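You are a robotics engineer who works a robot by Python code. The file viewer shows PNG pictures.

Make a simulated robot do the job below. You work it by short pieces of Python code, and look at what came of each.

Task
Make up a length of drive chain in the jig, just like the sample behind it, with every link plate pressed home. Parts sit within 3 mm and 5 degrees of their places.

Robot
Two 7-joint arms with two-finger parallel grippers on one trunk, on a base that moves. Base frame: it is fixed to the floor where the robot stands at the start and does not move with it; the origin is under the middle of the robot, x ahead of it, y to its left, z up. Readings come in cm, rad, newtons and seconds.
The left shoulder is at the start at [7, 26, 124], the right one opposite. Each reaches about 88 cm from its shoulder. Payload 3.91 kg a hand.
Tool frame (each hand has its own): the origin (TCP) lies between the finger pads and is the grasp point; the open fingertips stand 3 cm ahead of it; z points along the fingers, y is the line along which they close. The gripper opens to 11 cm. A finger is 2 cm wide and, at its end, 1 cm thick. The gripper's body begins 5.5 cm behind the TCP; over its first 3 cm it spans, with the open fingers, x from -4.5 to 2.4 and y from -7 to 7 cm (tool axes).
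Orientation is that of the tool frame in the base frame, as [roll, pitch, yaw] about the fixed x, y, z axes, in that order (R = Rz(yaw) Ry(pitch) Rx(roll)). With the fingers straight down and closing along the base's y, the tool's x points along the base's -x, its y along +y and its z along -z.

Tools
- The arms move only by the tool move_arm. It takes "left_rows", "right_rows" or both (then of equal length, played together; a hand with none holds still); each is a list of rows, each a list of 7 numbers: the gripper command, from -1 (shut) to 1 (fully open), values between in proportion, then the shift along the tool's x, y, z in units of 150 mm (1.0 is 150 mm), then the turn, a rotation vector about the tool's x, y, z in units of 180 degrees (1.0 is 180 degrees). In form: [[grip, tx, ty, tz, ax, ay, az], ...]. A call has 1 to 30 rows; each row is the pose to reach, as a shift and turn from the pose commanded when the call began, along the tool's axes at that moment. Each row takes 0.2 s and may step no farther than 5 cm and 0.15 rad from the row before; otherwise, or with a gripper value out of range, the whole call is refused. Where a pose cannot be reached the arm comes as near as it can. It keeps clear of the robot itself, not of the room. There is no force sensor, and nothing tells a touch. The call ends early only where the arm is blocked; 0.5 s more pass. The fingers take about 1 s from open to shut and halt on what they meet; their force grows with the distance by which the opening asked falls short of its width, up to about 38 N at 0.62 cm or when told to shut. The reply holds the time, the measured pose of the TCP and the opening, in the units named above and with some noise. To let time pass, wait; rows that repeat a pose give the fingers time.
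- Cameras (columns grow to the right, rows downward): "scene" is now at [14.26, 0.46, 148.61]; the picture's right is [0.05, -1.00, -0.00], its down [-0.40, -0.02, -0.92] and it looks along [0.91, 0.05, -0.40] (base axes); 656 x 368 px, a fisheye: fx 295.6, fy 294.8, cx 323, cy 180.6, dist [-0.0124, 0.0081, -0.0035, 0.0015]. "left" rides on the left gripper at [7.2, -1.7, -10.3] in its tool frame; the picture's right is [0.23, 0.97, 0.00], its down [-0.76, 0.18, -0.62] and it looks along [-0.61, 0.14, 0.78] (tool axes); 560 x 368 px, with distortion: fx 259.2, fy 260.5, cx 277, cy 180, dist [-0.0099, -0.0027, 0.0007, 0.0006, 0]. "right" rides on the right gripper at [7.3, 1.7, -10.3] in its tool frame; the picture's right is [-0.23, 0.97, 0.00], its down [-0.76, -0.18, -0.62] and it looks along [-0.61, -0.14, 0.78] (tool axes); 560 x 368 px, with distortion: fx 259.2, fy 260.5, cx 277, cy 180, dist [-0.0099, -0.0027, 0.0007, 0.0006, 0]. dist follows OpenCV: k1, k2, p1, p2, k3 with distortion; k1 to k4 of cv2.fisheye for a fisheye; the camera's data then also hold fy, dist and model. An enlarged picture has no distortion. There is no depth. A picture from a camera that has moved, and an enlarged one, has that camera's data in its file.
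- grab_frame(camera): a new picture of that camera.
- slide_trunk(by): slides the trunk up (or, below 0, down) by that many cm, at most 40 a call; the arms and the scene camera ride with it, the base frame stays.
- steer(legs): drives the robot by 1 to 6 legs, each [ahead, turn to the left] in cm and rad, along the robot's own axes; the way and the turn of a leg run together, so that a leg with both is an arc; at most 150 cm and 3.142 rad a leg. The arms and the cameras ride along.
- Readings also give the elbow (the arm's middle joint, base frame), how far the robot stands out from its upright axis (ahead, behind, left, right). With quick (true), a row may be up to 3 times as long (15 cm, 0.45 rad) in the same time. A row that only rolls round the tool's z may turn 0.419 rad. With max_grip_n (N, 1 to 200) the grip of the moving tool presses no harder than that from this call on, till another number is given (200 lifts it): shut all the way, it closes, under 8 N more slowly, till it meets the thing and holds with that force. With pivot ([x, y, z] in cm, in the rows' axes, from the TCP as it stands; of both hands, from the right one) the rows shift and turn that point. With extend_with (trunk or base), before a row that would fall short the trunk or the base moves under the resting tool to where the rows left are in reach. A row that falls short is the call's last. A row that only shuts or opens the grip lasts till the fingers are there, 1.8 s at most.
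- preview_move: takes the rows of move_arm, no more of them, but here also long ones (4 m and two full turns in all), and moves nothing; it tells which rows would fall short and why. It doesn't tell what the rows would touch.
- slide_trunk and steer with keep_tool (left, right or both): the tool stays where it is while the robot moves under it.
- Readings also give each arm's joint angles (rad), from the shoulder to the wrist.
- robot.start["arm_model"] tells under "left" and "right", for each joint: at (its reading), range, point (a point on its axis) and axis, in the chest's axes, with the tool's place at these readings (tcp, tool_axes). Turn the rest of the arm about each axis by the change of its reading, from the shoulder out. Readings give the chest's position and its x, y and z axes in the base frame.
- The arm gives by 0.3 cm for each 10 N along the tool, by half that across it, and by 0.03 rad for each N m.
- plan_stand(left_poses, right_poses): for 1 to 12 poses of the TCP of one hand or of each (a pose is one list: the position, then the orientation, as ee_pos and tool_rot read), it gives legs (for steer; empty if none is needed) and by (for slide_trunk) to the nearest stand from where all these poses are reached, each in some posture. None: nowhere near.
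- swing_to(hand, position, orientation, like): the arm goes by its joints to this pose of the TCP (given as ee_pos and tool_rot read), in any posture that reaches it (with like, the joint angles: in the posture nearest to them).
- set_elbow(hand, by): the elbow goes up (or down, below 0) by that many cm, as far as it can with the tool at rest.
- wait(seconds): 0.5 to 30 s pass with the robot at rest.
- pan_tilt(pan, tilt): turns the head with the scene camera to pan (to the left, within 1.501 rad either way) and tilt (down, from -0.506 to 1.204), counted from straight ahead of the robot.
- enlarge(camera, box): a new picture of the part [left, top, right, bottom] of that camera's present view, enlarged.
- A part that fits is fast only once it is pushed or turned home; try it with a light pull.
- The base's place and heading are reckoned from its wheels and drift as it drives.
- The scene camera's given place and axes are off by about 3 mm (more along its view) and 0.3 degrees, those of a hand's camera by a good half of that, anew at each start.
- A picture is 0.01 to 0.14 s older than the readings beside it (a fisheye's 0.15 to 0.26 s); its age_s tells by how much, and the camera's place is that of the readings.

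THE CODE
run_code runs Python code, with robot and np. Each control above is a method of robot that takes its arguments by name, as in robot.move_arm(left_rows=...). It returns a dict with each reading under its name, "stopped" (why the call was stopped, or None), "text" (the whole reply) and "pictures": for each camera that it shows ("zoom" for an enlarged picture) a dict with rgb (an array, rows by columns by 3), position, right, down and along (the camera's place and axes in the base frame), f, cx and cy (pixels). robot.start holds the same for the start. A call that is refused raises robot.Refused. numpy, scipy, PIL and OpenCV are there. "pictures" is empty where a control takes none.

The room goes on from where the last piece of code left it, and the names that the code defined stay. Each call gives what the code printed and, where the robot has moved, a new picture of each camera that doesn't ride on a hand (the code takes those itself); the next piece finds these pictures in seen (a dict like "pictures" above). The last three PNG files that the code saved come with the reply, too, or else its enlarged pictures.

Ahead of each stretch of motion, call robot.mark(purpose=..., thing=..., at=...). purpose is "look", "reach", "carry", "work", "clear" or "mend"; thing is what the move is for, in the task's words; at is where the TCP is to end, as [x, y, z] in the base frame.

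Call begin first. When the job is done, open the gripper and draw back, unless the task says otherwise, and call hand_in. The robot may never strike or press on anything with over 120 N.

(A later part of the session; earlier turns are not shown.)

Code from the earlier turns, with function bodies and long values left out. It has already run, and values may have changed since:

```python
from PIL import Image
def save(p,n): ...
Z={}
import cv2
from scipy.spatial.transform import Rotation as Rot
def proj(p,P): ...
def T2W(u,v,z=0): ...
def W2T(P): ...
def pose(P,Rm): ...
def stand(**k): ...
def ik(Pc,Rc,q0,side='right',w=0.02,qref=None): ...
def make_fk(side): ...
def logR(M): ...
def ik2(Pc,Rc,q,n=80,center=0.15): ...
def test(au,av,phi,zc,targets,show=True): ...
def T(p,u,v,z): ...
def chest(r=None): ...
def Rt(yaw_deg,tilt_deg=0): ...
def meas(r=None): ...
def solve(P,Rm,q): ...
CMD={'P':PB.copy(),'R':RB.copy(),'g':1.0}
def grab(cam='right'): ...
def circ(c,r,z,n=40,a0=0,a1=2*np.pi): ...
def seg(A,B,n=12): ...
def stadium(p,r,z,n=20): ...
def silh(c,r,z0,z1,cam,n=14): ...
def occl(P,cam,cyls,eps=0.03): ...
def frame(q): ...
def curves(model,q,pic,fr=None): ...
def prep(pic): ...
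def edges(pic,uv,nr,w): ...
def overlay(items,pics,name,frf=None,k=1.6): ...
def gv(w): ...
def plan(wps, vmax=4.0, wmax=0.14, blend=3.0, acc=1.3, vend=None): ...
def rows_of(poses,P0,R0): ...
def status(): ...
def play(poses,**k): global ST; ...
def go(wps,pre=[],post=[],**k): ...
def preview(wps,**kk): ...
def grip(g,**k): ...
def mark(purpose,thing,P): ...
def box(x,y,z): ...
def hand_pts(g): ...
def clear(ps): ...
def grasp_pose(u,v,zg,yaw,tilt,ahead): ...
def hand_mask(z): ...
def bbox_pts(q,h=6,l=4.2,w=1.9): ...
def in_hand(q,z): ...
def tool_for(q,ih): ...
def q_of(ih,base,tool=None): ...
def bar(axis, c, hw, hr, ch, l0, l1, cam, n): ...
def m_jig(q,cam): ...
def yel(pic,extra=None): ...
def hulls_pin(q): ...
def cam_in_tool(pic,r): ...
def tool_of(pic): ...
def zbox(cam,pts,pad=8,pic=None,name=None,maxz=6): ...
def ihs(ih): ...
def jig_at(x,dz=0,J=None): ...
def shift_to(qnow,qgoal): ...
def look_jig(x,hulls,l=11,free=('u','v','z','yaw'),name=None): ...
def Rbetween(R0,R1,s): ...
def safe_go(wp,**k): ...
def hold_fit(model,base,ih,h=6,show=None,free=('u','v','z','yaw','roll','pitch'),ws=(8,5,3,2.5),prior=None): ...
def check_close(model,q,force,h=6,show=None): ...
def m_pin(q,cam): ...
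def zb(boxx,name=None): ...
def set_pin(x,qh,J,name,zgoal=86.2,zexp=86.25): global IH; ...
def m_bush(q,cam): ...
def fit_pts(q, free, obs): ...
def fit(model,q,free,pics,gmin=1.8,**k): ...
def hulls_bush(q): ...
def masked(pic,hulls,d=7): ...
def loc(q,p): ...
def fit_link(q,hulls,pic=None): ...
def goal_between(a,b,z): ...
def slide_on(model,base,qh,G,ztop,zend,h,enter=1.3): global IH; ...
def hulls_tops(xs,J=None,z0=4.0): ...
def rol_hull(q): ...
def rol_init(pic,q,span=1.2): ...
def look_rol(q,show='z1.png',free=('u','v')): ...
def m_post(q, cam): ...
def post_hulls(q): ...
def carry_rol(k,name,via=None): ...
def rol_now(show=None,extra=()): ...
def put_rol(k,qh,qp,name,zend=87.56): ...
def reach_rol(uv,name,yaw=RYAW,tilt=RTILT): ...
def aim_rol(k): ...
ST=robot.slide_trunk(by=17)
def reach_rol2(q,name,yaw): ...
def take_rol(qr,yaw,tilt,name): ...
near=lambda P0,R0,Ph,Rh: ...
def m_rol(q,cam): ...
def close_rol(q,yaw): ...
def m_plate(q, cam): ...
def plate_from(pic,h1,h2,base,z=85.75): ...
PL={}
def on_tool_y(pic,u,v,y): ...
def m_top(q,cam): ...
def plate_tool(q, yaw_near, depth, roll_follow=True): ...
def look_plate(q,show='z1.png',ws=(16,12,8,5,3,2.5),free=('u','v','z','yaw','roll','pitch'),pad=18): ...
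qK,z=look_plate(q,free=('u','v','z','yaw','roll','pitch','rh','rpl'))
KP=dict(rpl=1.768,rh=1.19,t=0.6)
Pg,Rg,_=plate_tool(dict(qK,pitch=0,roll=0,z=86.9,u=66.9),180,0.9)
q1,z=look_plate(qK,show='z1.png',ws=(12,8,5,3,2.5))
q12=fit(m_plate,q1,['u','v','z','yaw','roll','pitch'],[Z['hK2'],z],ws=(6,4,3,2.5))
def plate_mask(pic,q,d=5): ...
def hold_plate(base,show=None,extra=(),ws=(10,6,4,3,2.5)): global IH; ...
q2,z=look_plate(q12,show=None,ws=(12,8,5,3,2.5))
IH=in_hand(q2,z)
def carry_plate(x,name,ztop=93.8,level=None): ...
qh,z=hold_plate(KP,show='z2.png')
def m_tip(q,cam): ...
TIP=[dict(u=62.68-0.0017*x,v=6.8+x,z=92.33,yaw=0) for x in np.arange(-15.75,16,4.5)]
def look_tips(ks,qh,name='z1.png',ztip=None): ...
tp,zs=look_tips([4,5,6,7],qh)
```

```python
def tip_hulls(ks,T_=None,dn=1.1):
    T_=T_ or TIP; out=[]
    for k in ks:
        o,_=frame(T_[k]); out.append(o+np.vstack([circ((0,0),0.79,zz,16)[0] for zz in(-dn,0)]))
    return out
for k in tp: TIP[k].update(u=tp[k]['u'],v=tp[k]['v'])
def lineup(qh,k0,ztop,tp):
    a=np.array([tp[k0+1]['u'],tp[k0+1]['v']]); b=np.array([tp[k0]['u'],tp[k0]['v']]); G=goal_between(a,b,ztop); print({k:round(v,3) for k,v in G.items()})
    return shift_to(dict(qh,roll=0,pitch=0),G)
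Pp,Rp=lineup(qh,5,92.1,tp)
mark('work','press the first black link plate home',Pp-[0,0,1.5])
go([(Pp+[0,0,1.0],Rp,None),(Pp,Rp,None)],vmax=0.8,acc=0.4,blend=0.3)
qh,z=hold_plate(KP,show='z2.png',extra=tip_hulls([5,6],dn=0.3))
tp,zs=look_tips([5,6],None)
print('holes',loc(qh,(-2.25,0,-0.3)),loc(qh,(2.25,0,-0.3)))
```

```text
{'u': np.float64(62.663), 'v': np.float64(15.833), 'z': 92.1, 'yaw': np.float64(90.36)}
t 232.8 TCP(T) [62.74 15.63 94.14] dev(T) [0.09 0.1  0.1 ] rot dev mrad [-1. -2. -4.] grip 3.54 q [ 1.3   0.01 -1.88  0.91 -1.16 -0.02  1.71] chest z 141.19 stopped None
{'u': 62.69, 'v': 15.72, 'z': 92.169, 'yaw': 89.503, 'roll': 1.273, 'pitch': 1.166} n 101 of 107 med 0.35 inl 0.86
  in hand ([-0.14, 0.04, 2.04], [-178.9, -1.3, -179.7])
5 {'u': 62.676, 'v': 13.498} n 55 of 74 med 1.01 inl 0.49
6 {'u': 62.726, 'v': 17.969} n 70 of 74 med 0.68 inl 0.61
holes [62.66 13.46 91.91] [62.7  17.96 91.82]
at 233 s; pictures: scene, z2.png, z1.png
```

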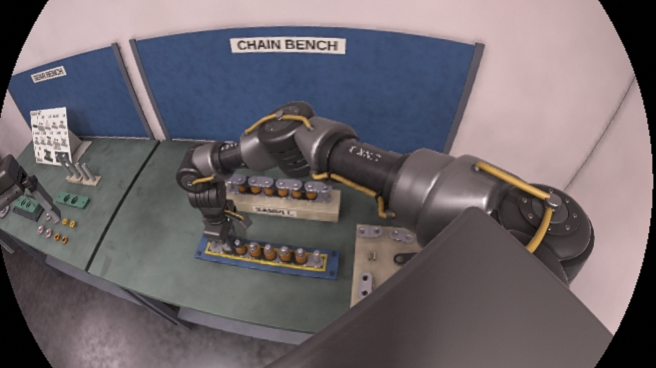

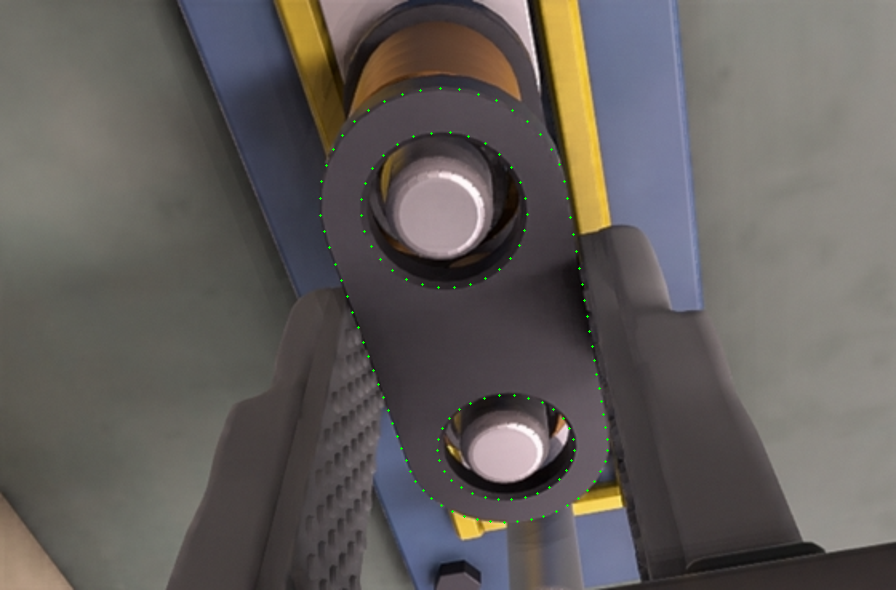

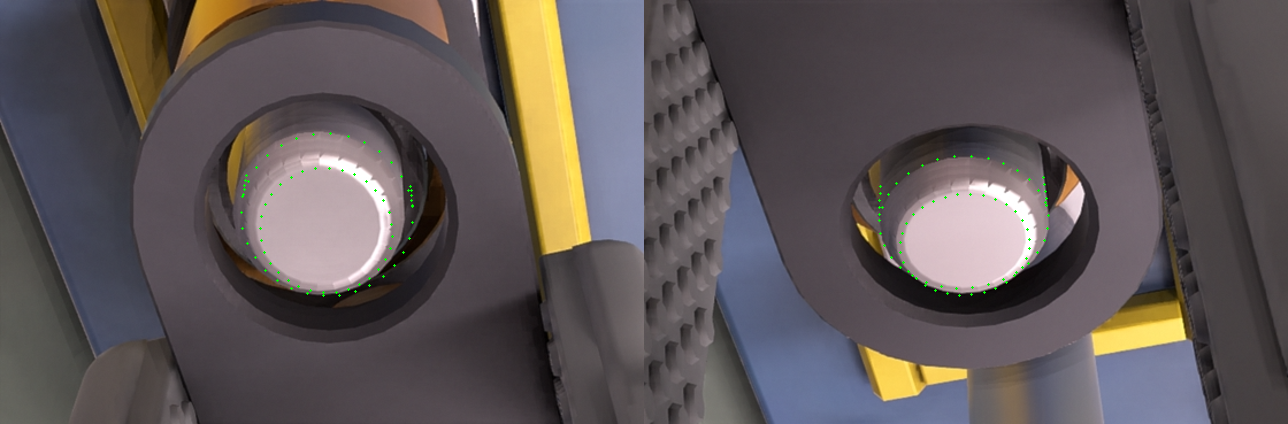

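```python
Pp=CMD['P']+T2W(0.02,0.02,0); Rp=CMD['R']
go([(Pp-[0,0,1.45],Rp,None)],vmax=0.4,acc=0.25)
qh,z=hold_plate(KP,show='z2.png',extra=tip_hulls([5,6],dn=1.0)); save(z,'z1.png'); print('tool z',z['tool'][0][2],'cmd',CMD['P'][2])
```

```text
t 233.9 TCP(T) [62.76 15.63 93.2 ] dev(T) [0.08 0.08 0.61] rot dev mrad [-0.  0. -4.] grip 3.51 q [ 1.28 -0.   -1.89  0.86 -1.14 -0.01  1.68] chest z 141.25 stopped None
{'u': 62.702, 'v': 15.629, 'z': 91.466, 'yaw': 89.233, 'roll': 1.777, 'pitch': 0.994} n 82 of 84 med 0.30 inl 0.84
  in hand ([-0.13, 0.03, 1.93], [-178.4, -1.2, -179.5])
tool z 93.39472732582652 cmd 92.59272306358564
at 234 s; pictures: scene, z2.png, z1.png
```

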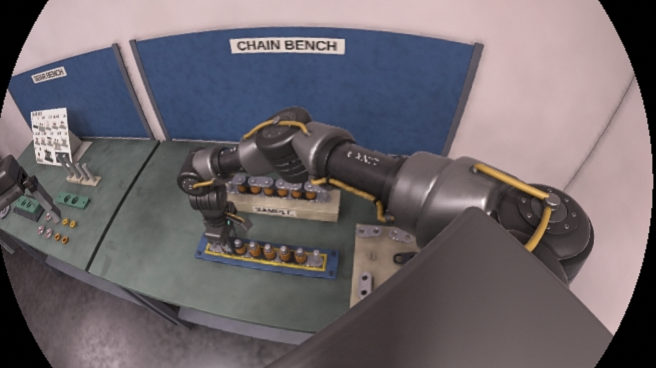

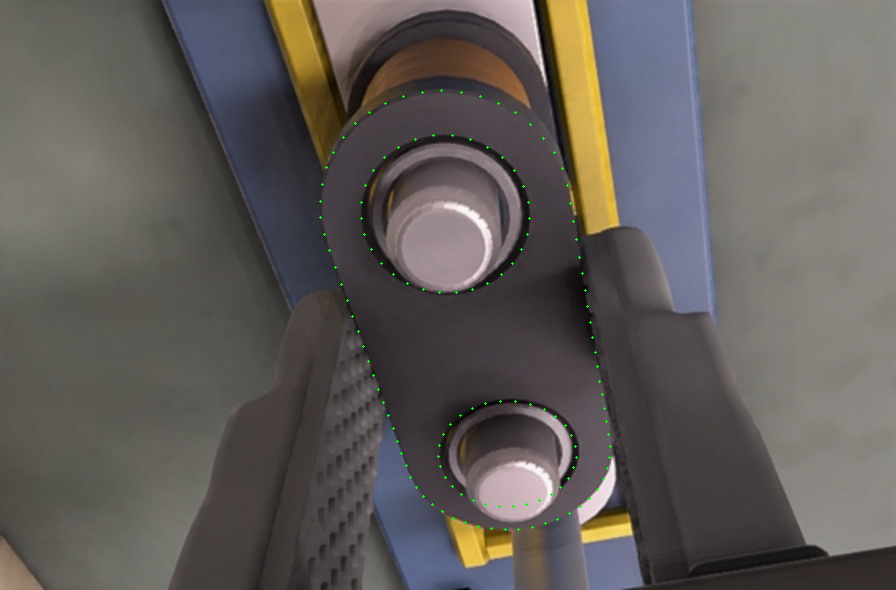

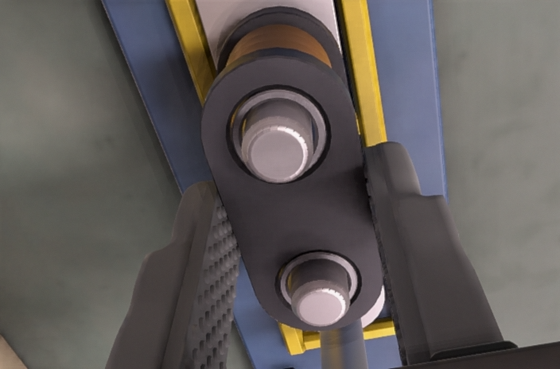

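```python
def m_hole(q,cam):
    c=(0,0); cyl=[(c,0.8,-1,1.0)]
    return [circ(c,q['rh'],0,44)],cyl
def m_ring(q,cam):
    c=(0,0); cyl=[(c,0.8,-1,1.0)]
    return [circ(c,q['r1'],0,44),circ(c,q['r2'],0,44)],cyl
def close_ups(qh,name='z1.png'):
    pic=grab(); zs=[]
    for s in(-1,1):
        c=loc(qh,(s*2.25,0,0)); zs.append(zbox('right',bbox_pts(dict(u=c[0],v=c[1],z=c[2],yaw=0),h=0.8,l=1.3,w=1.3),pad=3,pic=pic))
    im=Image.new('RGB',(1680,554))
    for i,z in enumerate(zs): im.paste(Image.fromarray(np.clip((z['rgb']/255.)**0.75*255,0,255).astype(np.uint8)).resize((840,554),Image.BICUBIC),(840*i,0))
    im.save(name); return zs
zs=close_ups(qh)
```

```text
at 234 s; pictures: z1.png
```

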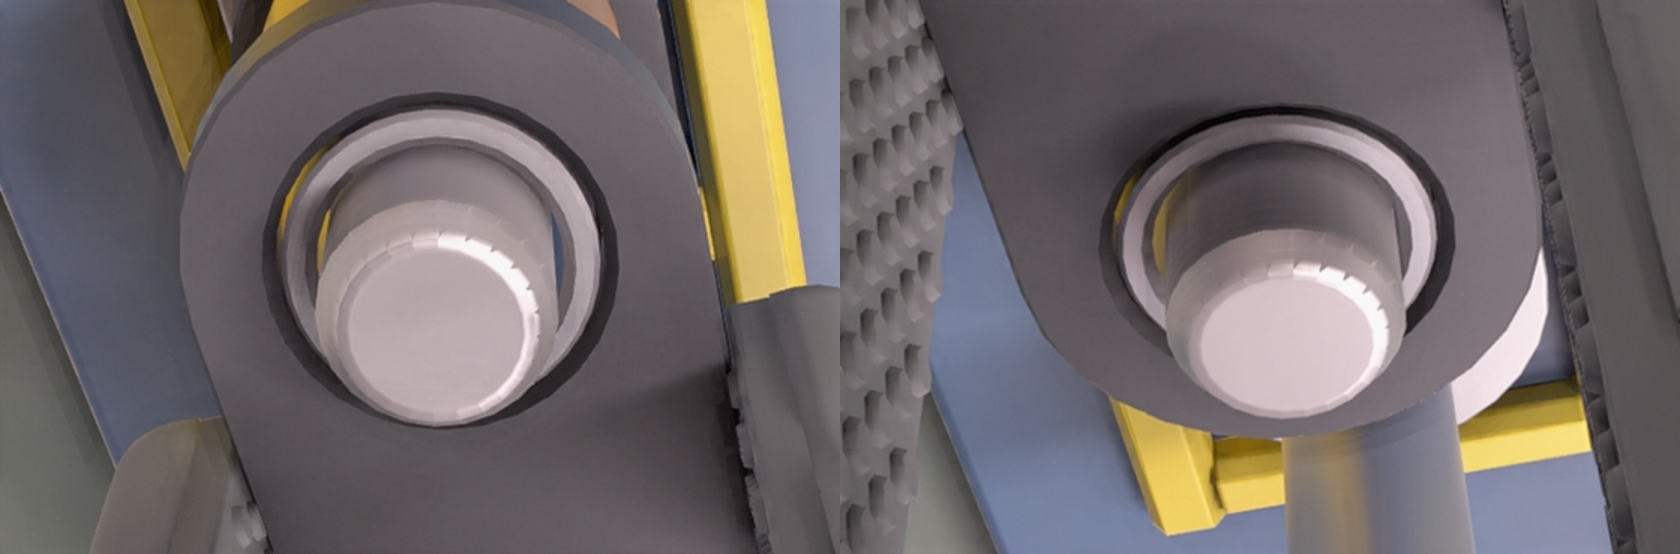

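```python
def seat(qh,z,kind,verbose=True):
    # plate with the posts standing in its holes: height of pin ends (and bush ends) over the plate's top face at each hole
    def m(q,cam):
        cs=stadium(4.5,q['rpl'],0,22); cyl=[]
        for s,n in((1,'f'),(-1,'n')):
            c=(s*2.25+q['dx'],0); cs.append(circ((s*2.25,0),q['rh'],0,36))
            cs.append(circ((c[0]+q['ox'+n],q['oy'+n]),0.56,q['hp'+n],30)); cyl.append(((c[0]+q['ox'+n],q['oy'+n]),0.79,-1,q['hp'+n]-0.2))
            if kind=='K': cs+=[circ(c,1.05,q['hb'+n],36),circ(c,0.91,q['hb'+n],36)]
        return cs,cyl
    h0=1.0 if kind=='K' else 0.43
    q=dict(qh,dx=0,oxf=0,oxn=0,oyf=0,oyn=0,hpf=h0,hpn=h0,hbf=0,hbn=0)
    fr=['u','v','z','yaw','roll','pitch','hpf','hpn']+(['hbf','hbn','oyf','oyn'] if kind=='K' else [])
    return fit(m,q,fr,z,ws=(8,5,3,2.5),prior={'oyf':0.05,'oyn':0.05},verbose=verbose),m
qs_,m=seat(qh,zs+[z],'K')
go([(Pp-[0,0,2.1],Rp,None)],vmax=0.3,acc=0.25)
qh,z=hold_plate(KP,extra=tip_hulls([5,6],dn=1.0)); print('tool z',z['tool'][0][2],'cmd',CMD['P'][2])
zs=close_ups(qh); qs_,m=seat(qh,zs+[z],'K'); overlay([(m,qs_)],zs,'z2.png',k=1.3)
```

```text
{'u': 62.675, 'v': 15.604, 'z': 91.522, 'yaw': 89.578, 'roll': 0.031, 'pitch': 1.312, 'hpf': 1.02, 'hpn': 0.889, 'hbf': -0.03, 'hbn': 0.023, 'oyf': -0.015, 'oyn': -0.019} n 514 of 546 med 0.52 inl 0.74
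t 234.8 TCP(T) [62.75 15.65 93.2 ] dev(T) [0.07 0.1  1.26] rot dev mrad [ 3. -2. -5.] grip 3.55 q [ 1.28 -0.01 -1.89  0.84 -1.14 -0.01  1.67] chest z 141.26 stopped None
{'u': 62.658, 'v': 15.78, 'z': 91.307, 'yaw': 89.23, 'roll': 1.594, 'pitch': 1.107} n 81 of 82 med 0.30 inl 0.87
  in hand ([-0.13, 0.03, 1.93], [-178.4, -1.2, -179.5])
tool z 93.2371488566878 cmd 91.94272306358565
{'u': 62.632, 'v': 15.752, 'z': 91.372, 'yaw': 89.555, 'roll': -0.139, 'pitch': 1.445, 'hpf': 1.02, 'hpn': 0.889, 'hbf': -0.028, 'hbn': 0.026, 'oyf': -0.013, 'oyn': -0.022} n 520 of 547 med 0.52 inl 0.75
at 235 s; pictures: scene, z1.png, z2.png
```

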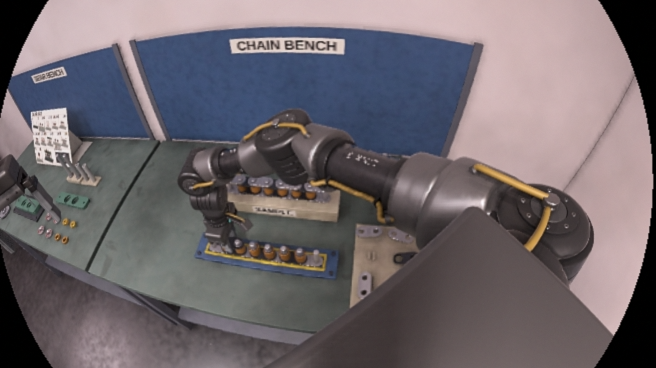

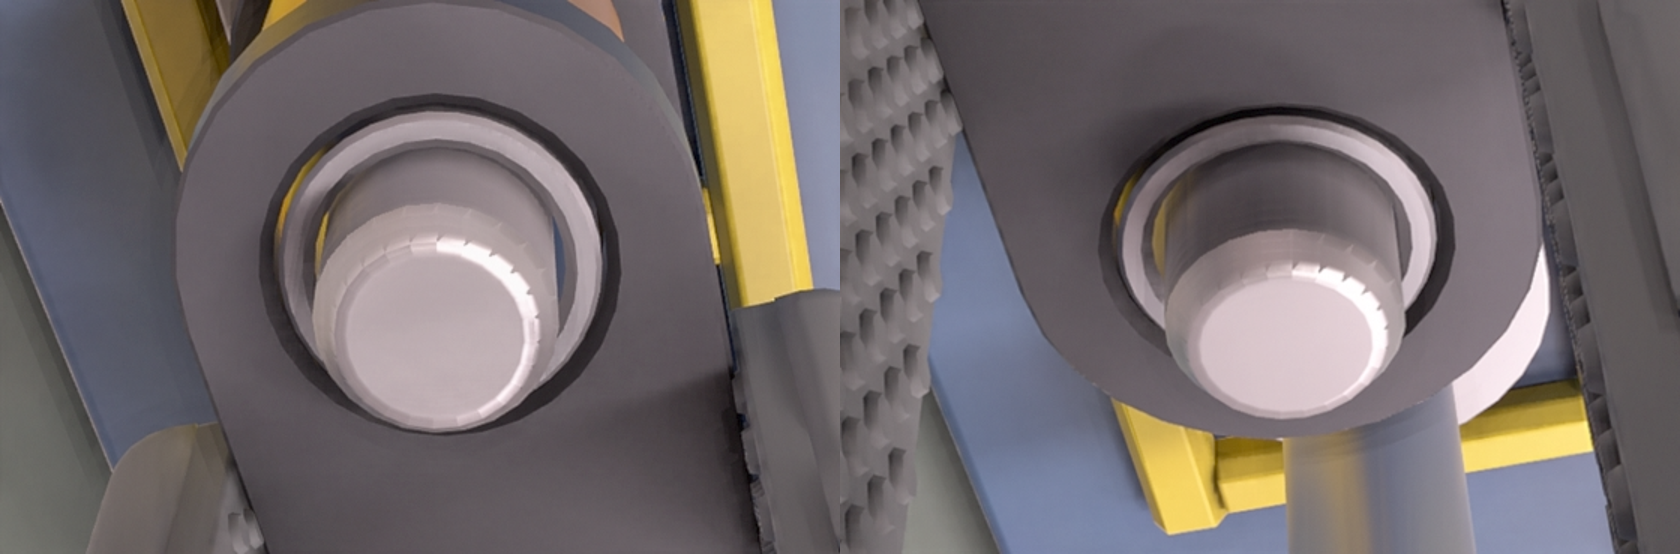

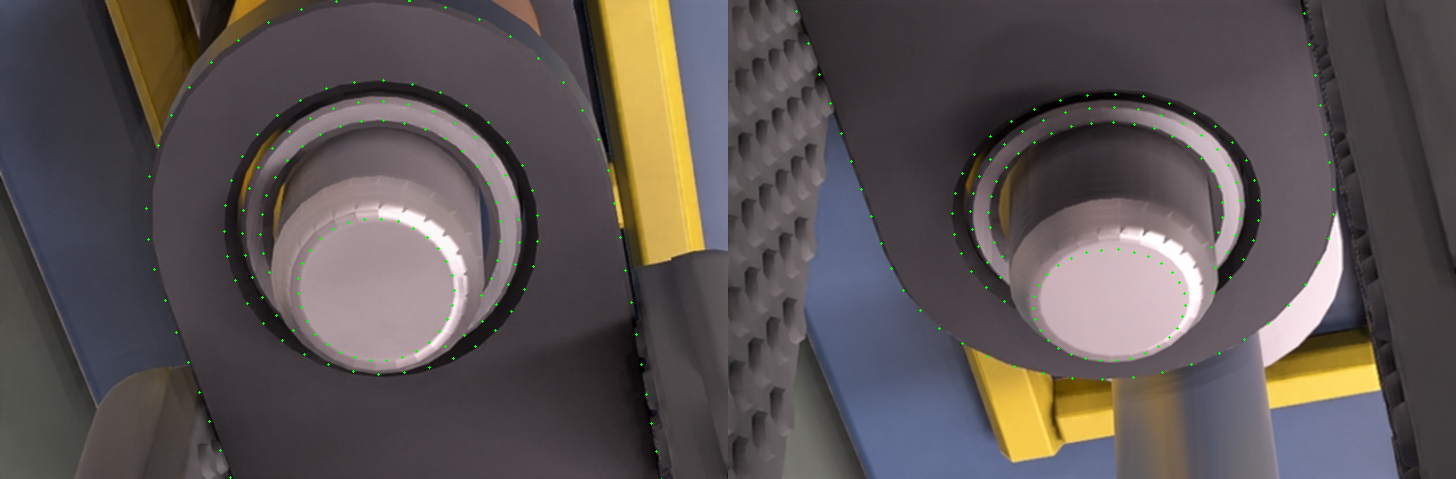

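```python
zn=z['tool'][0][2]; Pn=np.r_[Pp[:2],zn]
mark('work','light pull on the first black link plate',Pn+[0,0,0.4])
go([(Pn+[0,0,0.4],Rp,None)],vmax=0.7,acc=0.35)
qh,z=hold_plate(KP,extra=tip_hulls([5,6],dn=1.0)); print('tool z',z['tool'][0][2],'cmd',CMD['P'][2])
zs=close_ups(qh); save(z,'z2.png')
```

```text
t 236.0 TCP(T) [62.7  15.5  93.51] dev(T) [ 0.03 -0.05 -0.13] rot dev mrad [-2.  2. -3.] grip 3.55 q [ 1.31  0.01 -1.92  0.9  -1.13  0.01  1.72] chest z 141.06 stopped None
{'u': 62.766, 'v': 15.738, 'z': 91.615, 'yaw': 89.573, 'roll': 1.286, 'pitch': 0.875} n 91 of 91 med 0.37 inl 0.81
  in hand ([-0.15, 0.03, 1.96], [-178.9, -1.1, -179.6])
tool z 93.57163323254134 cmd 93.6371488566878
at 236 s; pictures: scene, z1.png, z2.png
```

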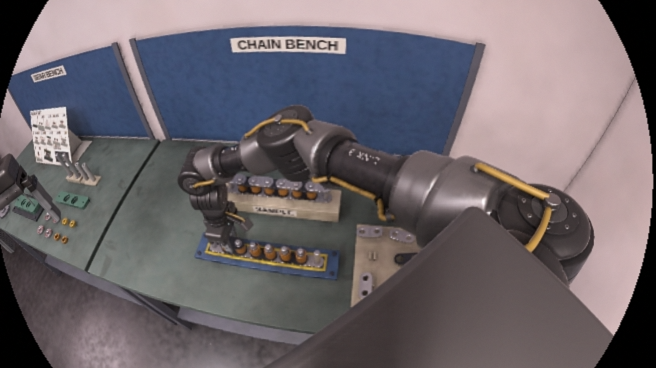

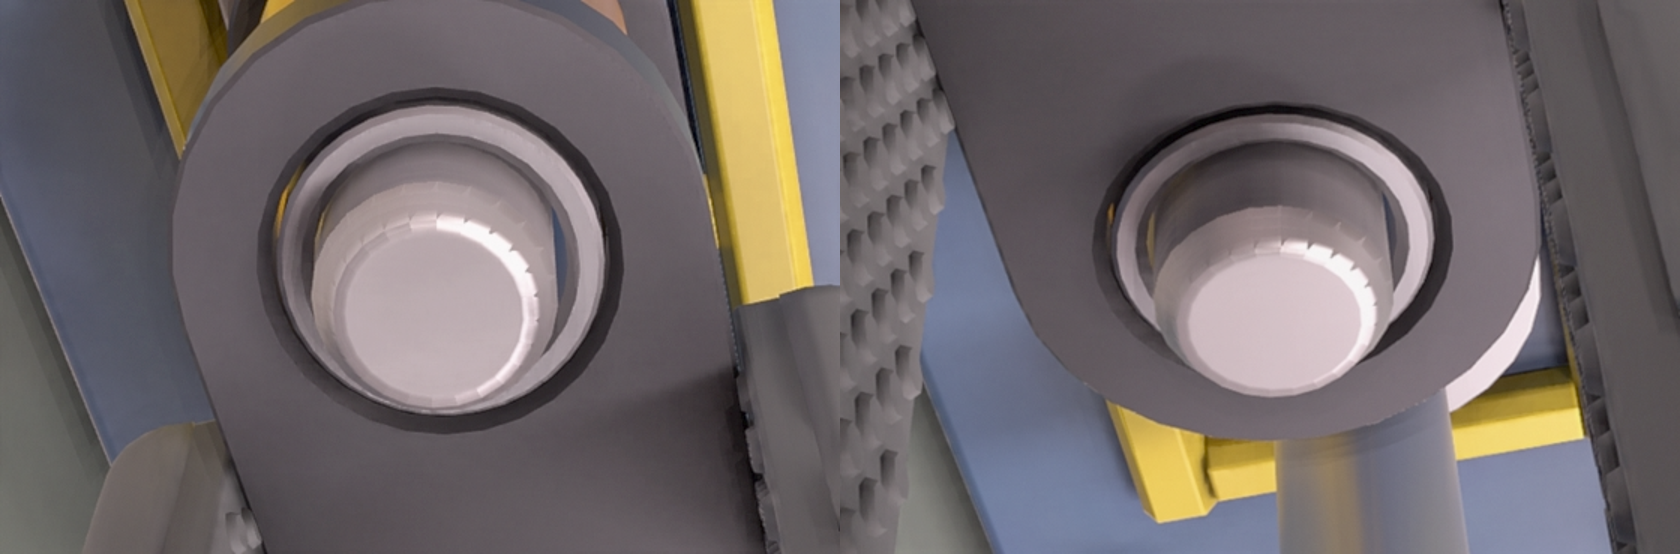

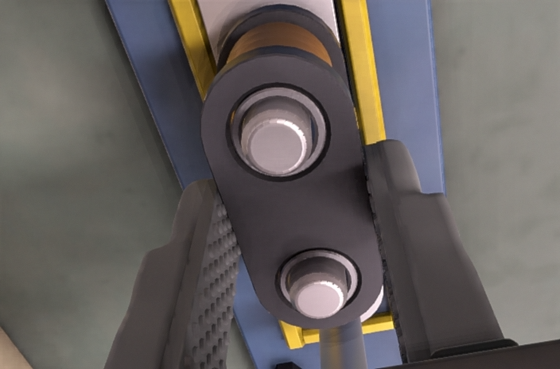

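```python
go([(Pn-[0,0,0.05],Rp,None)],vmax=0.5,acc=0.35)
mark('clear','first black link plate',Pn+[0,0,5]); grip(gv(5.4))
zs=close_ups(q_of(IH,KP,tool_of(grab())),'z3.png')
p=Z['hK3a']; q=dict(KP,u=66.5,v=-34.9,z=86.4,yaw=93,roll=0,pitch=10)
q=fit_pts(q,['u','v','z','yaw'],[(p,lambda q:(2.25,0,0),(139,246)),(p,lambda q:(-2.25,0,0),(364,200))])
PL['K3']=fit(m_plate,q,['u','v','z','yaw','roll','pitch'],[p],ws=(8,5,3,2.5),show='z2.png')
```

```text
t 236.7 TCP(T) [62.75 15.5  93.31] dev(T) [ 0.07 -0.05  0.12] rot dev mrad [-2.  2. -3.] grip 3.55 q [ 1.3   0.   -1.93  0.89 -1.13  0.01  1.71] chest z 141.08 stopped None
t 237.6 TCP(T) [62.76 15.58 93.34] dev(T) [0.09 0.03 0.15] rot dev mrad [-0.  0. -3.] grip 5.44 q [ 1.3  -0.   -1.92  0.89 -1.13  0.01  1.71] chest z 141.08 stopped None
{'u': 66.35, 'v': -34.73, 'z': 86.62, 'yaw': 93.01} [ 0. -0.  0. -0.]
{'u': 66.351, 'v': -34.647, 'z': 86.741, 'yaw': 92.313, 'roll': -0.226, 'pitch': 8.228} n 130 of 136 med 0.29 inl 0.92
at 238 s; pictures: scene, z3.png, z2.png
```

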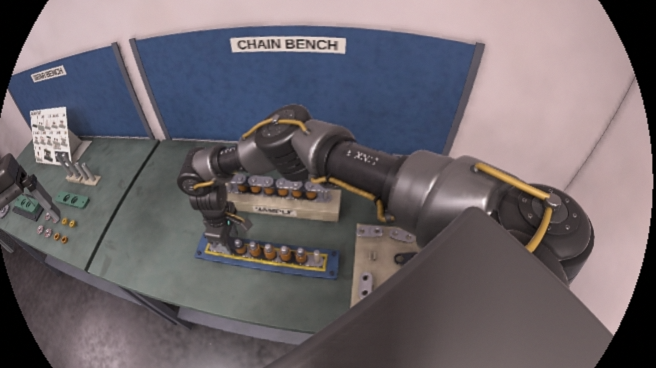

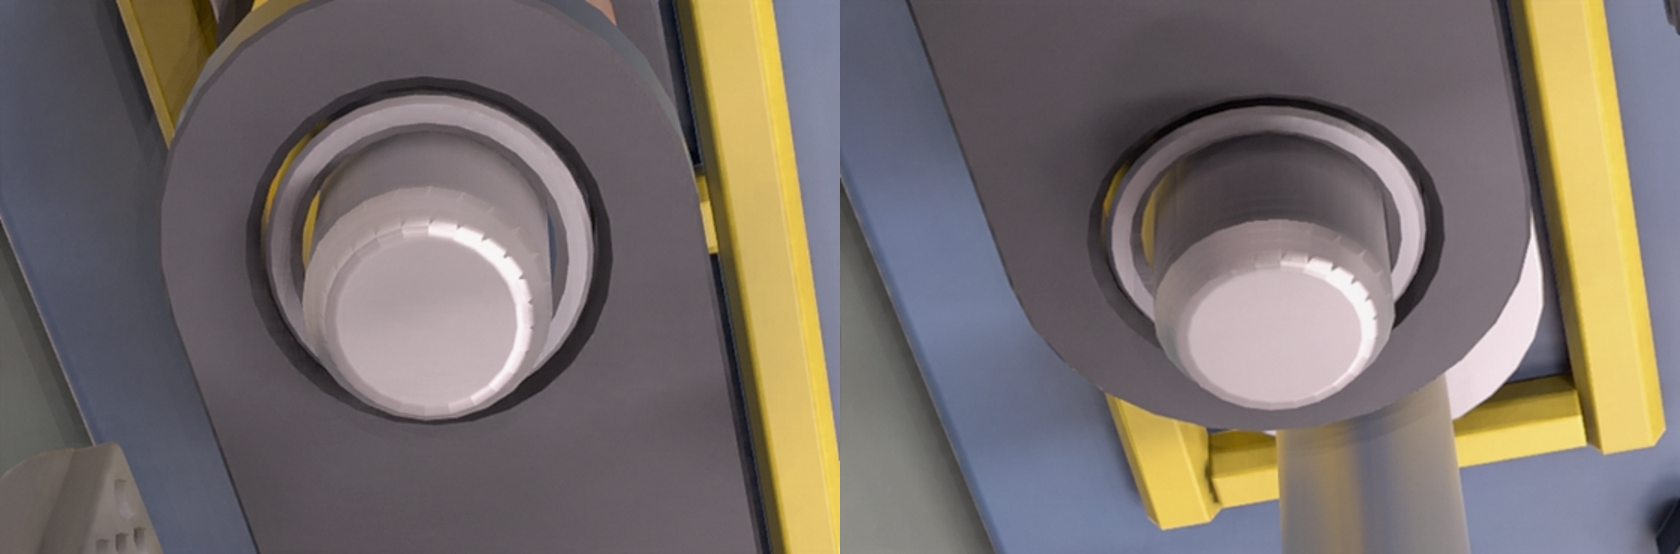

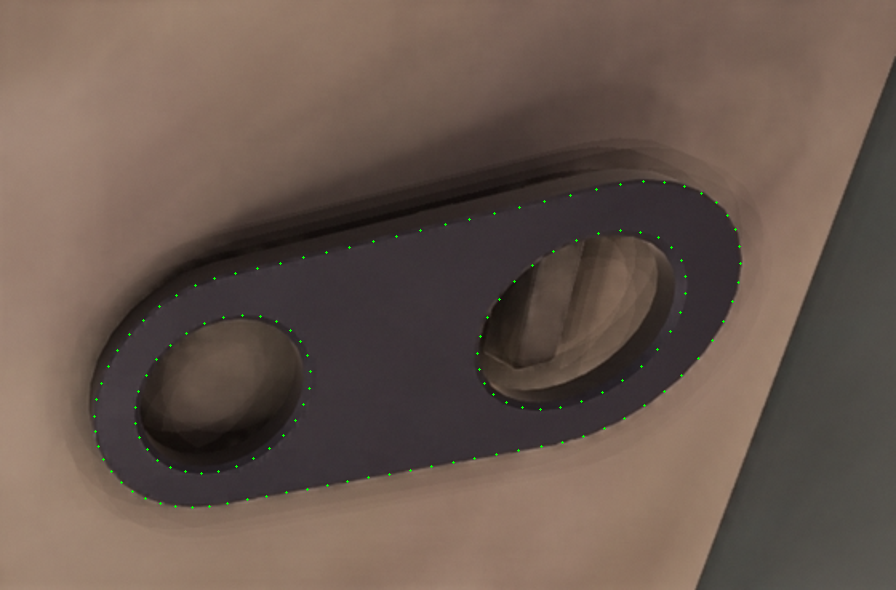

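```python
def reach_plate(q,yaw_near,name,depth=0.8,open_w=5.6,roll_follow=True,show='z1.png',lift=4.3,hov=4.2):
    Pg,Rg,q=plate_tool(q,yaw_near,depth,roll_follow); P0,R0=CMD['P'],CMD['R']; Phv=Pg-hov*Rg[:,2]
    wp=[(P0+[0,0,lift],R0,None),(np.r_[T2W(62.7,-14,0)[:2],P0[2]+lift-0.3],Rbetween(R0,Rg,0.45),gv(open_w)),(Phv+[0,0,1.5]+T2W(0,1.5,0),Rg,None),(Phv,Rg,None)]
    if W2T(P0)[1]<-5: wp=[wp[0],(Phv+[0,0,2.5]+T2W(0,2,0),Rbetween(R0,Rg,0.95),gv(open_w)),wp[3]]
    r=preview(wp+[(Pg,Rg,None)],blend=3)
    if 'short' in r['text']: raise RuntimeError('short')
    mark('reach',name,Pg); safe_go(wp,blend=3)
    save(grab(),'z2.png')
    return look_plate(q,show=show)
qK,Z['hK3b']=reach_plate(dict(PL['K3'],z=86.6,pitch=9,roll=0),90,'second black link plate')
```

```text
18 rows: every row is in reach
max u 72.4  min z 89.6
17 rows: every row is in reach
t 241.5 TCP(T) [ 66.5  -33.73  92.77] dev(T) [ 0.18 -0.05  0.05] rot dev mrad [ 2. -1. -1.] grip 5.65 q [ 1.2   1.18 -2.09  2.05 -0.99 -0.51  1.53] chest z 141.33 stopped None
{'u': 66.215, 'v': -34.537, 'z': 87.013, 'yaw': 92.876, 'roll': 0.159, 'pitch': 12.519} n 134 of 136 med 0.27 inl 0.95
at 242 s; pictures: scene, z2.png, z1.png
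```

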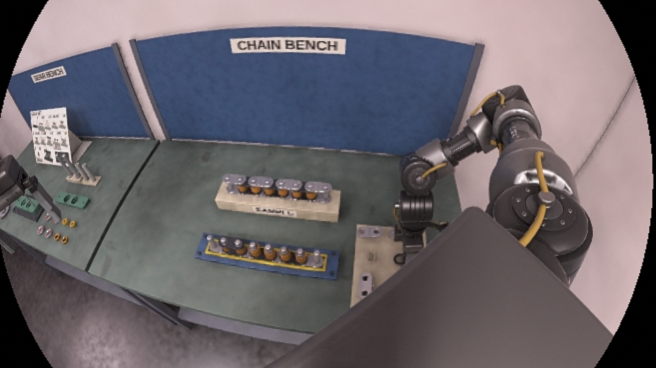

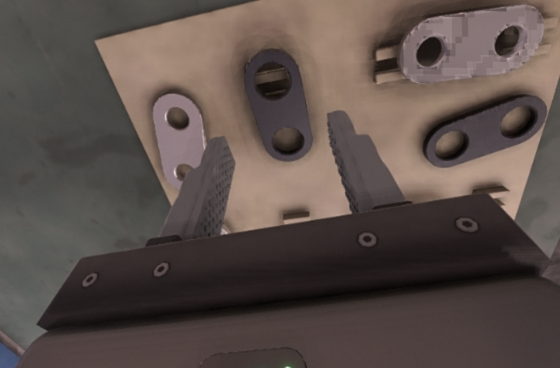

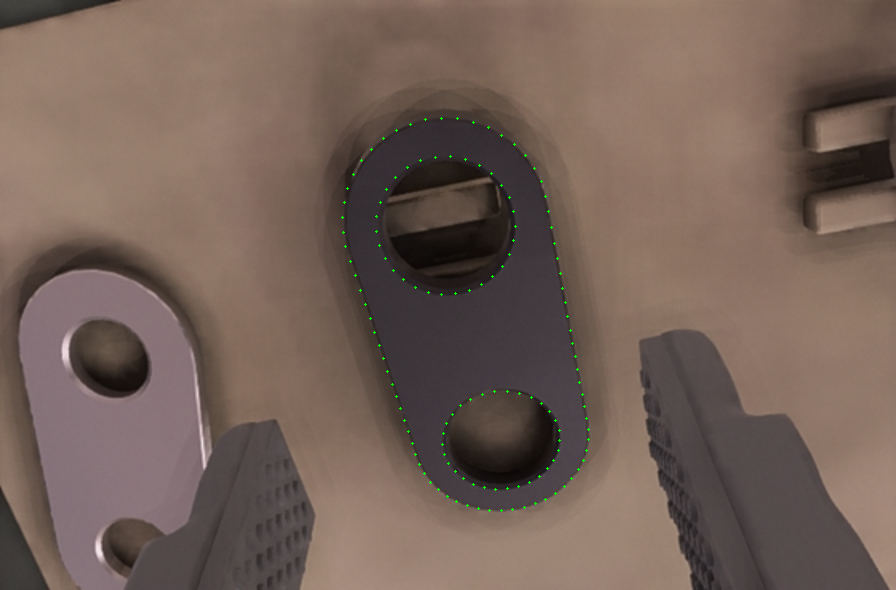

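```python
Z['hG4a']=zb([140,80,235,200]); Z['hG2a']=zb([365,0,560,105]); Z['hK1a']=zb([412,80,560,180])
def take_plate(q,yaw_near,depth,base,roll_follow=True,dp=-1.6,dz=-0.2):
    global IH
    qt=dict(q,pitch=q['pitch']+dp,z=q['z']+dz)
    Pg,Rg,_=plate_tool(qt,yaw_near,depth,roll_follow); print('TCP z',Pg[2].round(2))
    go([(Pg-2.3*Rg[:,2],Rg,None),(Pg,Rg,None)],vmax=1.6,acc=0.6)
    q1,z=look_plate(q,show='z1.png',ws=(14,10,6,4,3,2.5))
    if q1['_in']<0.6 or np.hypot(q1['u']-q['u'],q1['v']-q['v'])>0.45: raise RuntimeError('plate not where expected')
    grip(-1,max_grip_n=200)
    ih=in_hand(q1,z); ih[0][1]=0.03; q1=q_of(ih,base,tool_of(grab()))
    q2,z=look_plate(q1,show='z1.png',ws=(14,10,6,4,3,2.5)); IH=in_hand(q2,z); print(ihs(IH))
    if not 3.4<ST['right_grip_width']<3.75 or q2['_in']<0.6: raise RuntimeError('odd grip')
def levelled(ih,bias=1.2):
    # in-hand pose without the fit's pitch bias and roll noise
    e=Rot.from_matrix(np.diag([-1.,1,-1]).T@ih[1]).as_euler('xyz',degrees=True)
    return ih[0],np.diag([-1.,1,-1])@Rot.from_euler('xyz',[0,e[1]-bias,e[2]],degrees=True).as_matrix()
take_plate(dict(qK,roll=0),90,0.8,KP); print(ihs(levelled(IH)))
carry_plate(0,'second black link plate onto its bushes',level=levelled(IH))
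qh,z=hold_plate(KP,show='z2.png')
for t_ in TIP: t_['z']=92.3
tp,zs=look_tips([2,3,4,5],qh)
print('holes',loc(qh,(-2.25,0,-0.3)),loc(qh,(2.25,0,-0.3)))
```

```text
TCP z 88.78
t 242.8 TCP(T) [ 66.3  -34.03  88.78] dev(T) [0.1  0.13 0.  ] rot dev mrad [ 3.  3. -6.] grip 5.65 q [ 1.15  1.11 -2.15  1.95 -0.9  -0.51  1.49] chest z 141.07 stopped None
{'u': 66.234, 'v': -34.505, 'z': 86.787, 'yaw': 92.926, 'roll': 0.065, 'pitch': 11.888} n 133 of 136 med 0.26 inl 0.96
t 243.8 TCP(T) [ 66.28 -34.05  88.78] dev(T) [0.08 0.11 0.  ] rot dev mrad [-3.  2. -3.] grip 3.55 q [ 1.15  1.11 -2.15  1.94 -0.91 -0.51  1.5 ] chest z 141.07 stopped None
{'u': 66.293, 'v': -34.612, 'z': 86.979, 'yaw': 92.668, 'roll': 0.357, 'pitch': 11.674} n 109 of 110 med 0.20 inl 0.95
([0.04, 0.05, 2.13], [-179.7, -0.6, 179.9])
([0.04, 0.05, 2.13], [180.0, 0.6, 179.9])
[[66.2, -34.6, 87.5], [66.0, -33.6, 92.0], [64.7, -26.3, 93.4], [63.4, -18.6, 94.5], [62.7, -10.9, 95.1], [62.7, -3.1, 94.9], [62.7, 4.0, 94.7], [62.7, 6.8, 93.8]]
max u 72.3  min z 86.5
16 rows: every row is in reach
t 247.5 TCP(T) [62.86  6.81 95.97] dev(T) [0.14 0.   0.04] rot dev mrad [ 3.  0. -2.] grip 3.55 q [ 1.36  0.27 -1.9   1.43 -1.17 -0.14  1.93] chest z 141.16 stopped None
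{'u': 62.731, 'v': 6.968, 'z': 93.681, 'yaw': 90.139, 'roll': -1.232, 'pitch': -0.02} n 103 of 109 med 0.26 inl 0.92
  in hand ([-0.07, 0.05, 2.31], [178.7, 0.6, 179.6])
2 {'u': 62.655, 'v': 0.122} n 30 of 47 med 0.31 inl 0.91
3 {'u': 62.693, 'v': 4.637} n 37 of 48 med 0.66 inl 0.59
4 {'u': 62.655, 'v': 9.124} n 25 of 26 med 0.50 inl 0.67
5 {'u': 62.711, 'v': 13.598} n 41 of 46 med 0.42 inl 0.74
holes [62.74  4.72 93.38] [62.73  9.22 93.38]
at 248 s; pictures: scene, z2.png, z1.png
```

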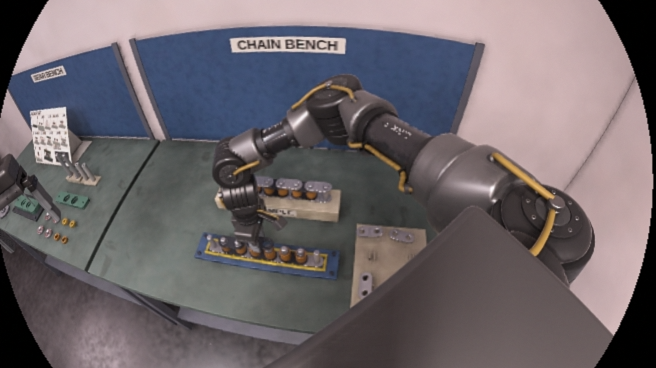

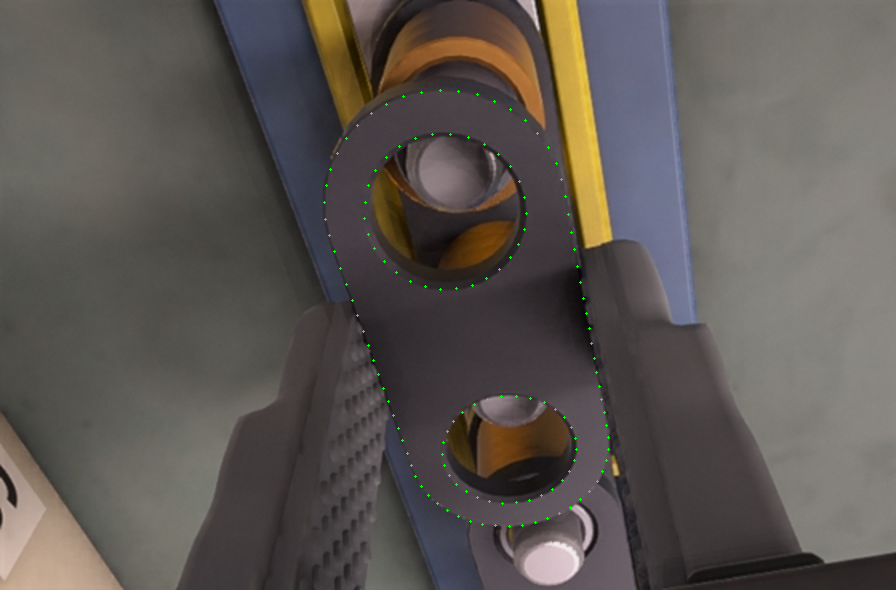

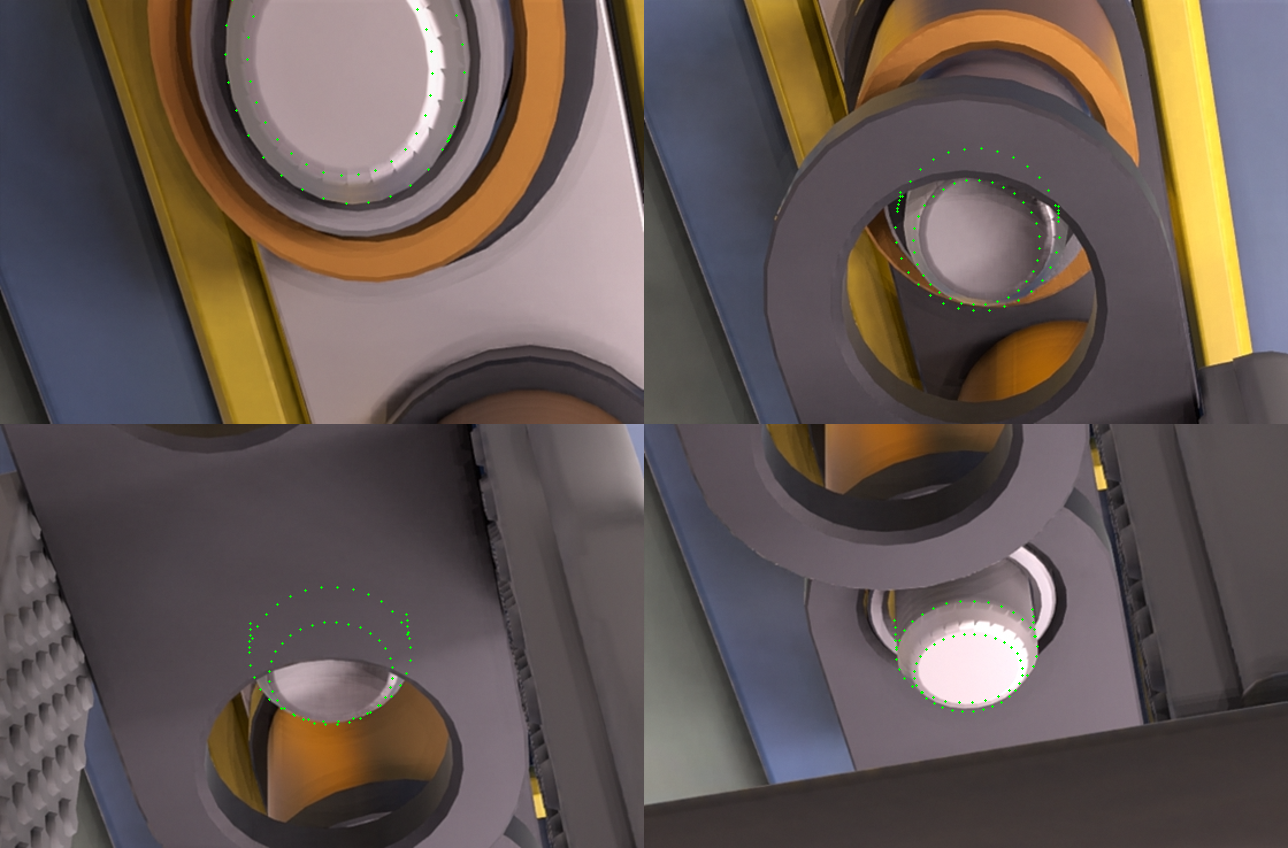

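```python
def press_plate(qh,tp,k0,base,name,zpre,zseat,over=1.2,tol=0.16):
    for k in tp: TIP[k].update(u=tp[k]['u'],v=tp[k]['v'])
    Pp,Rp=lineup(qh,k0,zpre,tp)
    mark('work','press the '+name+' home',Pp-[0,0,zpre-zseat])
    go([(Pp+[0,0,min(1.0,(qh['z']-zpre)/2)],Rp,None),(Pp,Rp,None)],vmax=0.8,acc=0.4,blend=0.3)
    q,z=hold_plate(base,show='z3.png',extra=tip_hulls([k0,k0+1],dn=0.3) if zpre<92.4 else ())
    t2,zs=look_tips([k0,k0+1],q if zpre>92.4 else None,name='z2.png')
    hs=[loc(q,(s*2.25,0,-0.3)) for s in(-1,1)]; d=np.array([[t2[k0+i]['u']-hs[i][0],t2[k0+i]['v']-hs[i][1]] for i in(0,1)]); print('pin minus hole',d.round(2).tolist())
    if np.abs(d).max()>tol: raise RuntimeError('not lined up')
    Pp=Pp+T2W(*d.mean(0),0)
    go([(Pp-[0,0,q['z']-zseat+over],Rp,None)],vmax=0.45,acc=0.25)
    q,z=hold_plate(base,extra=tip_hulls([k0,k0+1],dn=zpre-zseat+0.15)); print('tool z',z['tool'][0][2].round(2),'give',(z['tool'][0][2]-CMD['P'][2]).round(2))
    zs=close_ups(q); return q,z,zs
qh,z,zs=press_plate(qh,tp,3,KP,'second black link plate',92.1,91.3)
qs_,m=seat(qh,zs+[z],'K')
```

```text
{'u': np.float64(62.674), 'v': np.float64(6.88), 'z': 92.1, 'yaw': np.float64(90.481)}
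t 248.8 TCP(T) [62.77  6.76 94.4 ] dev(T) [0.1  0.04 0.05] rot dev mrad [ 3. -1.  2.] grip 3.55 q [ 1.33  0.26 -1.91  1.39 -1.14 -0.15  1.9 ] chest z 141.16 stopped None
{'u': 62.689, 'v': 6.886, 'z': 92.115, 'yaw': 90.647, 'roll': -0.753, 'pitch': -0.038} n 106 of 109 med 0.25 inl 0.93
  in hand ([-0.06, 0.04, 2.3], [179.2, 0.6, 179.6])
3 {'u': 62.57, 'v': 4.571} n 72 of 74 med 0.50 inl 0.73
4 {'u': 62.61, 'v': 9.054} n 68 of 74 med 0.65 inl 0.57
pin minus hole [[-0.15, -0.07], [-0.06, -0.08]]
t 250.1 TCP(T) [62.56  6.72 93.47] dev(T) [-0.01  0.07  1.14] rot dev mrad [ 7. -9. -1.] grip 3.55 q [ 1.31  0.25 -1.92  1.36 -1.13 -0.17  1.88] chest z 141.02 stopped None
{'u': 62.633, 'v': 6.945, 'z': 91.08, 'yaw': 90.745, 'roll': 1.143, 'pitch': -2.197} n 79 of 87 med 0.47 inl 0.75
  in hand ([-0.15, -0.05, 2.43], [-178.3, 2.6, 179.5])
tool z 93.51 give 1.17
{'u': 62.615, 'v': 6.946, 'z': 91.104, 'yaw': 90.826, 'roll': -0.384, 'pitch': -1.585, 'hpf': 1.169, 'hpn': 0.998, 'hbf': 0.022, 'hbn': -0.112, 'oyf': -0.006, 'oyn': 0.006} n 481 of 549 med 0.71 inl 0.62
at 250 s; pictures: scene, z3.png, z2.png, z1.png
```

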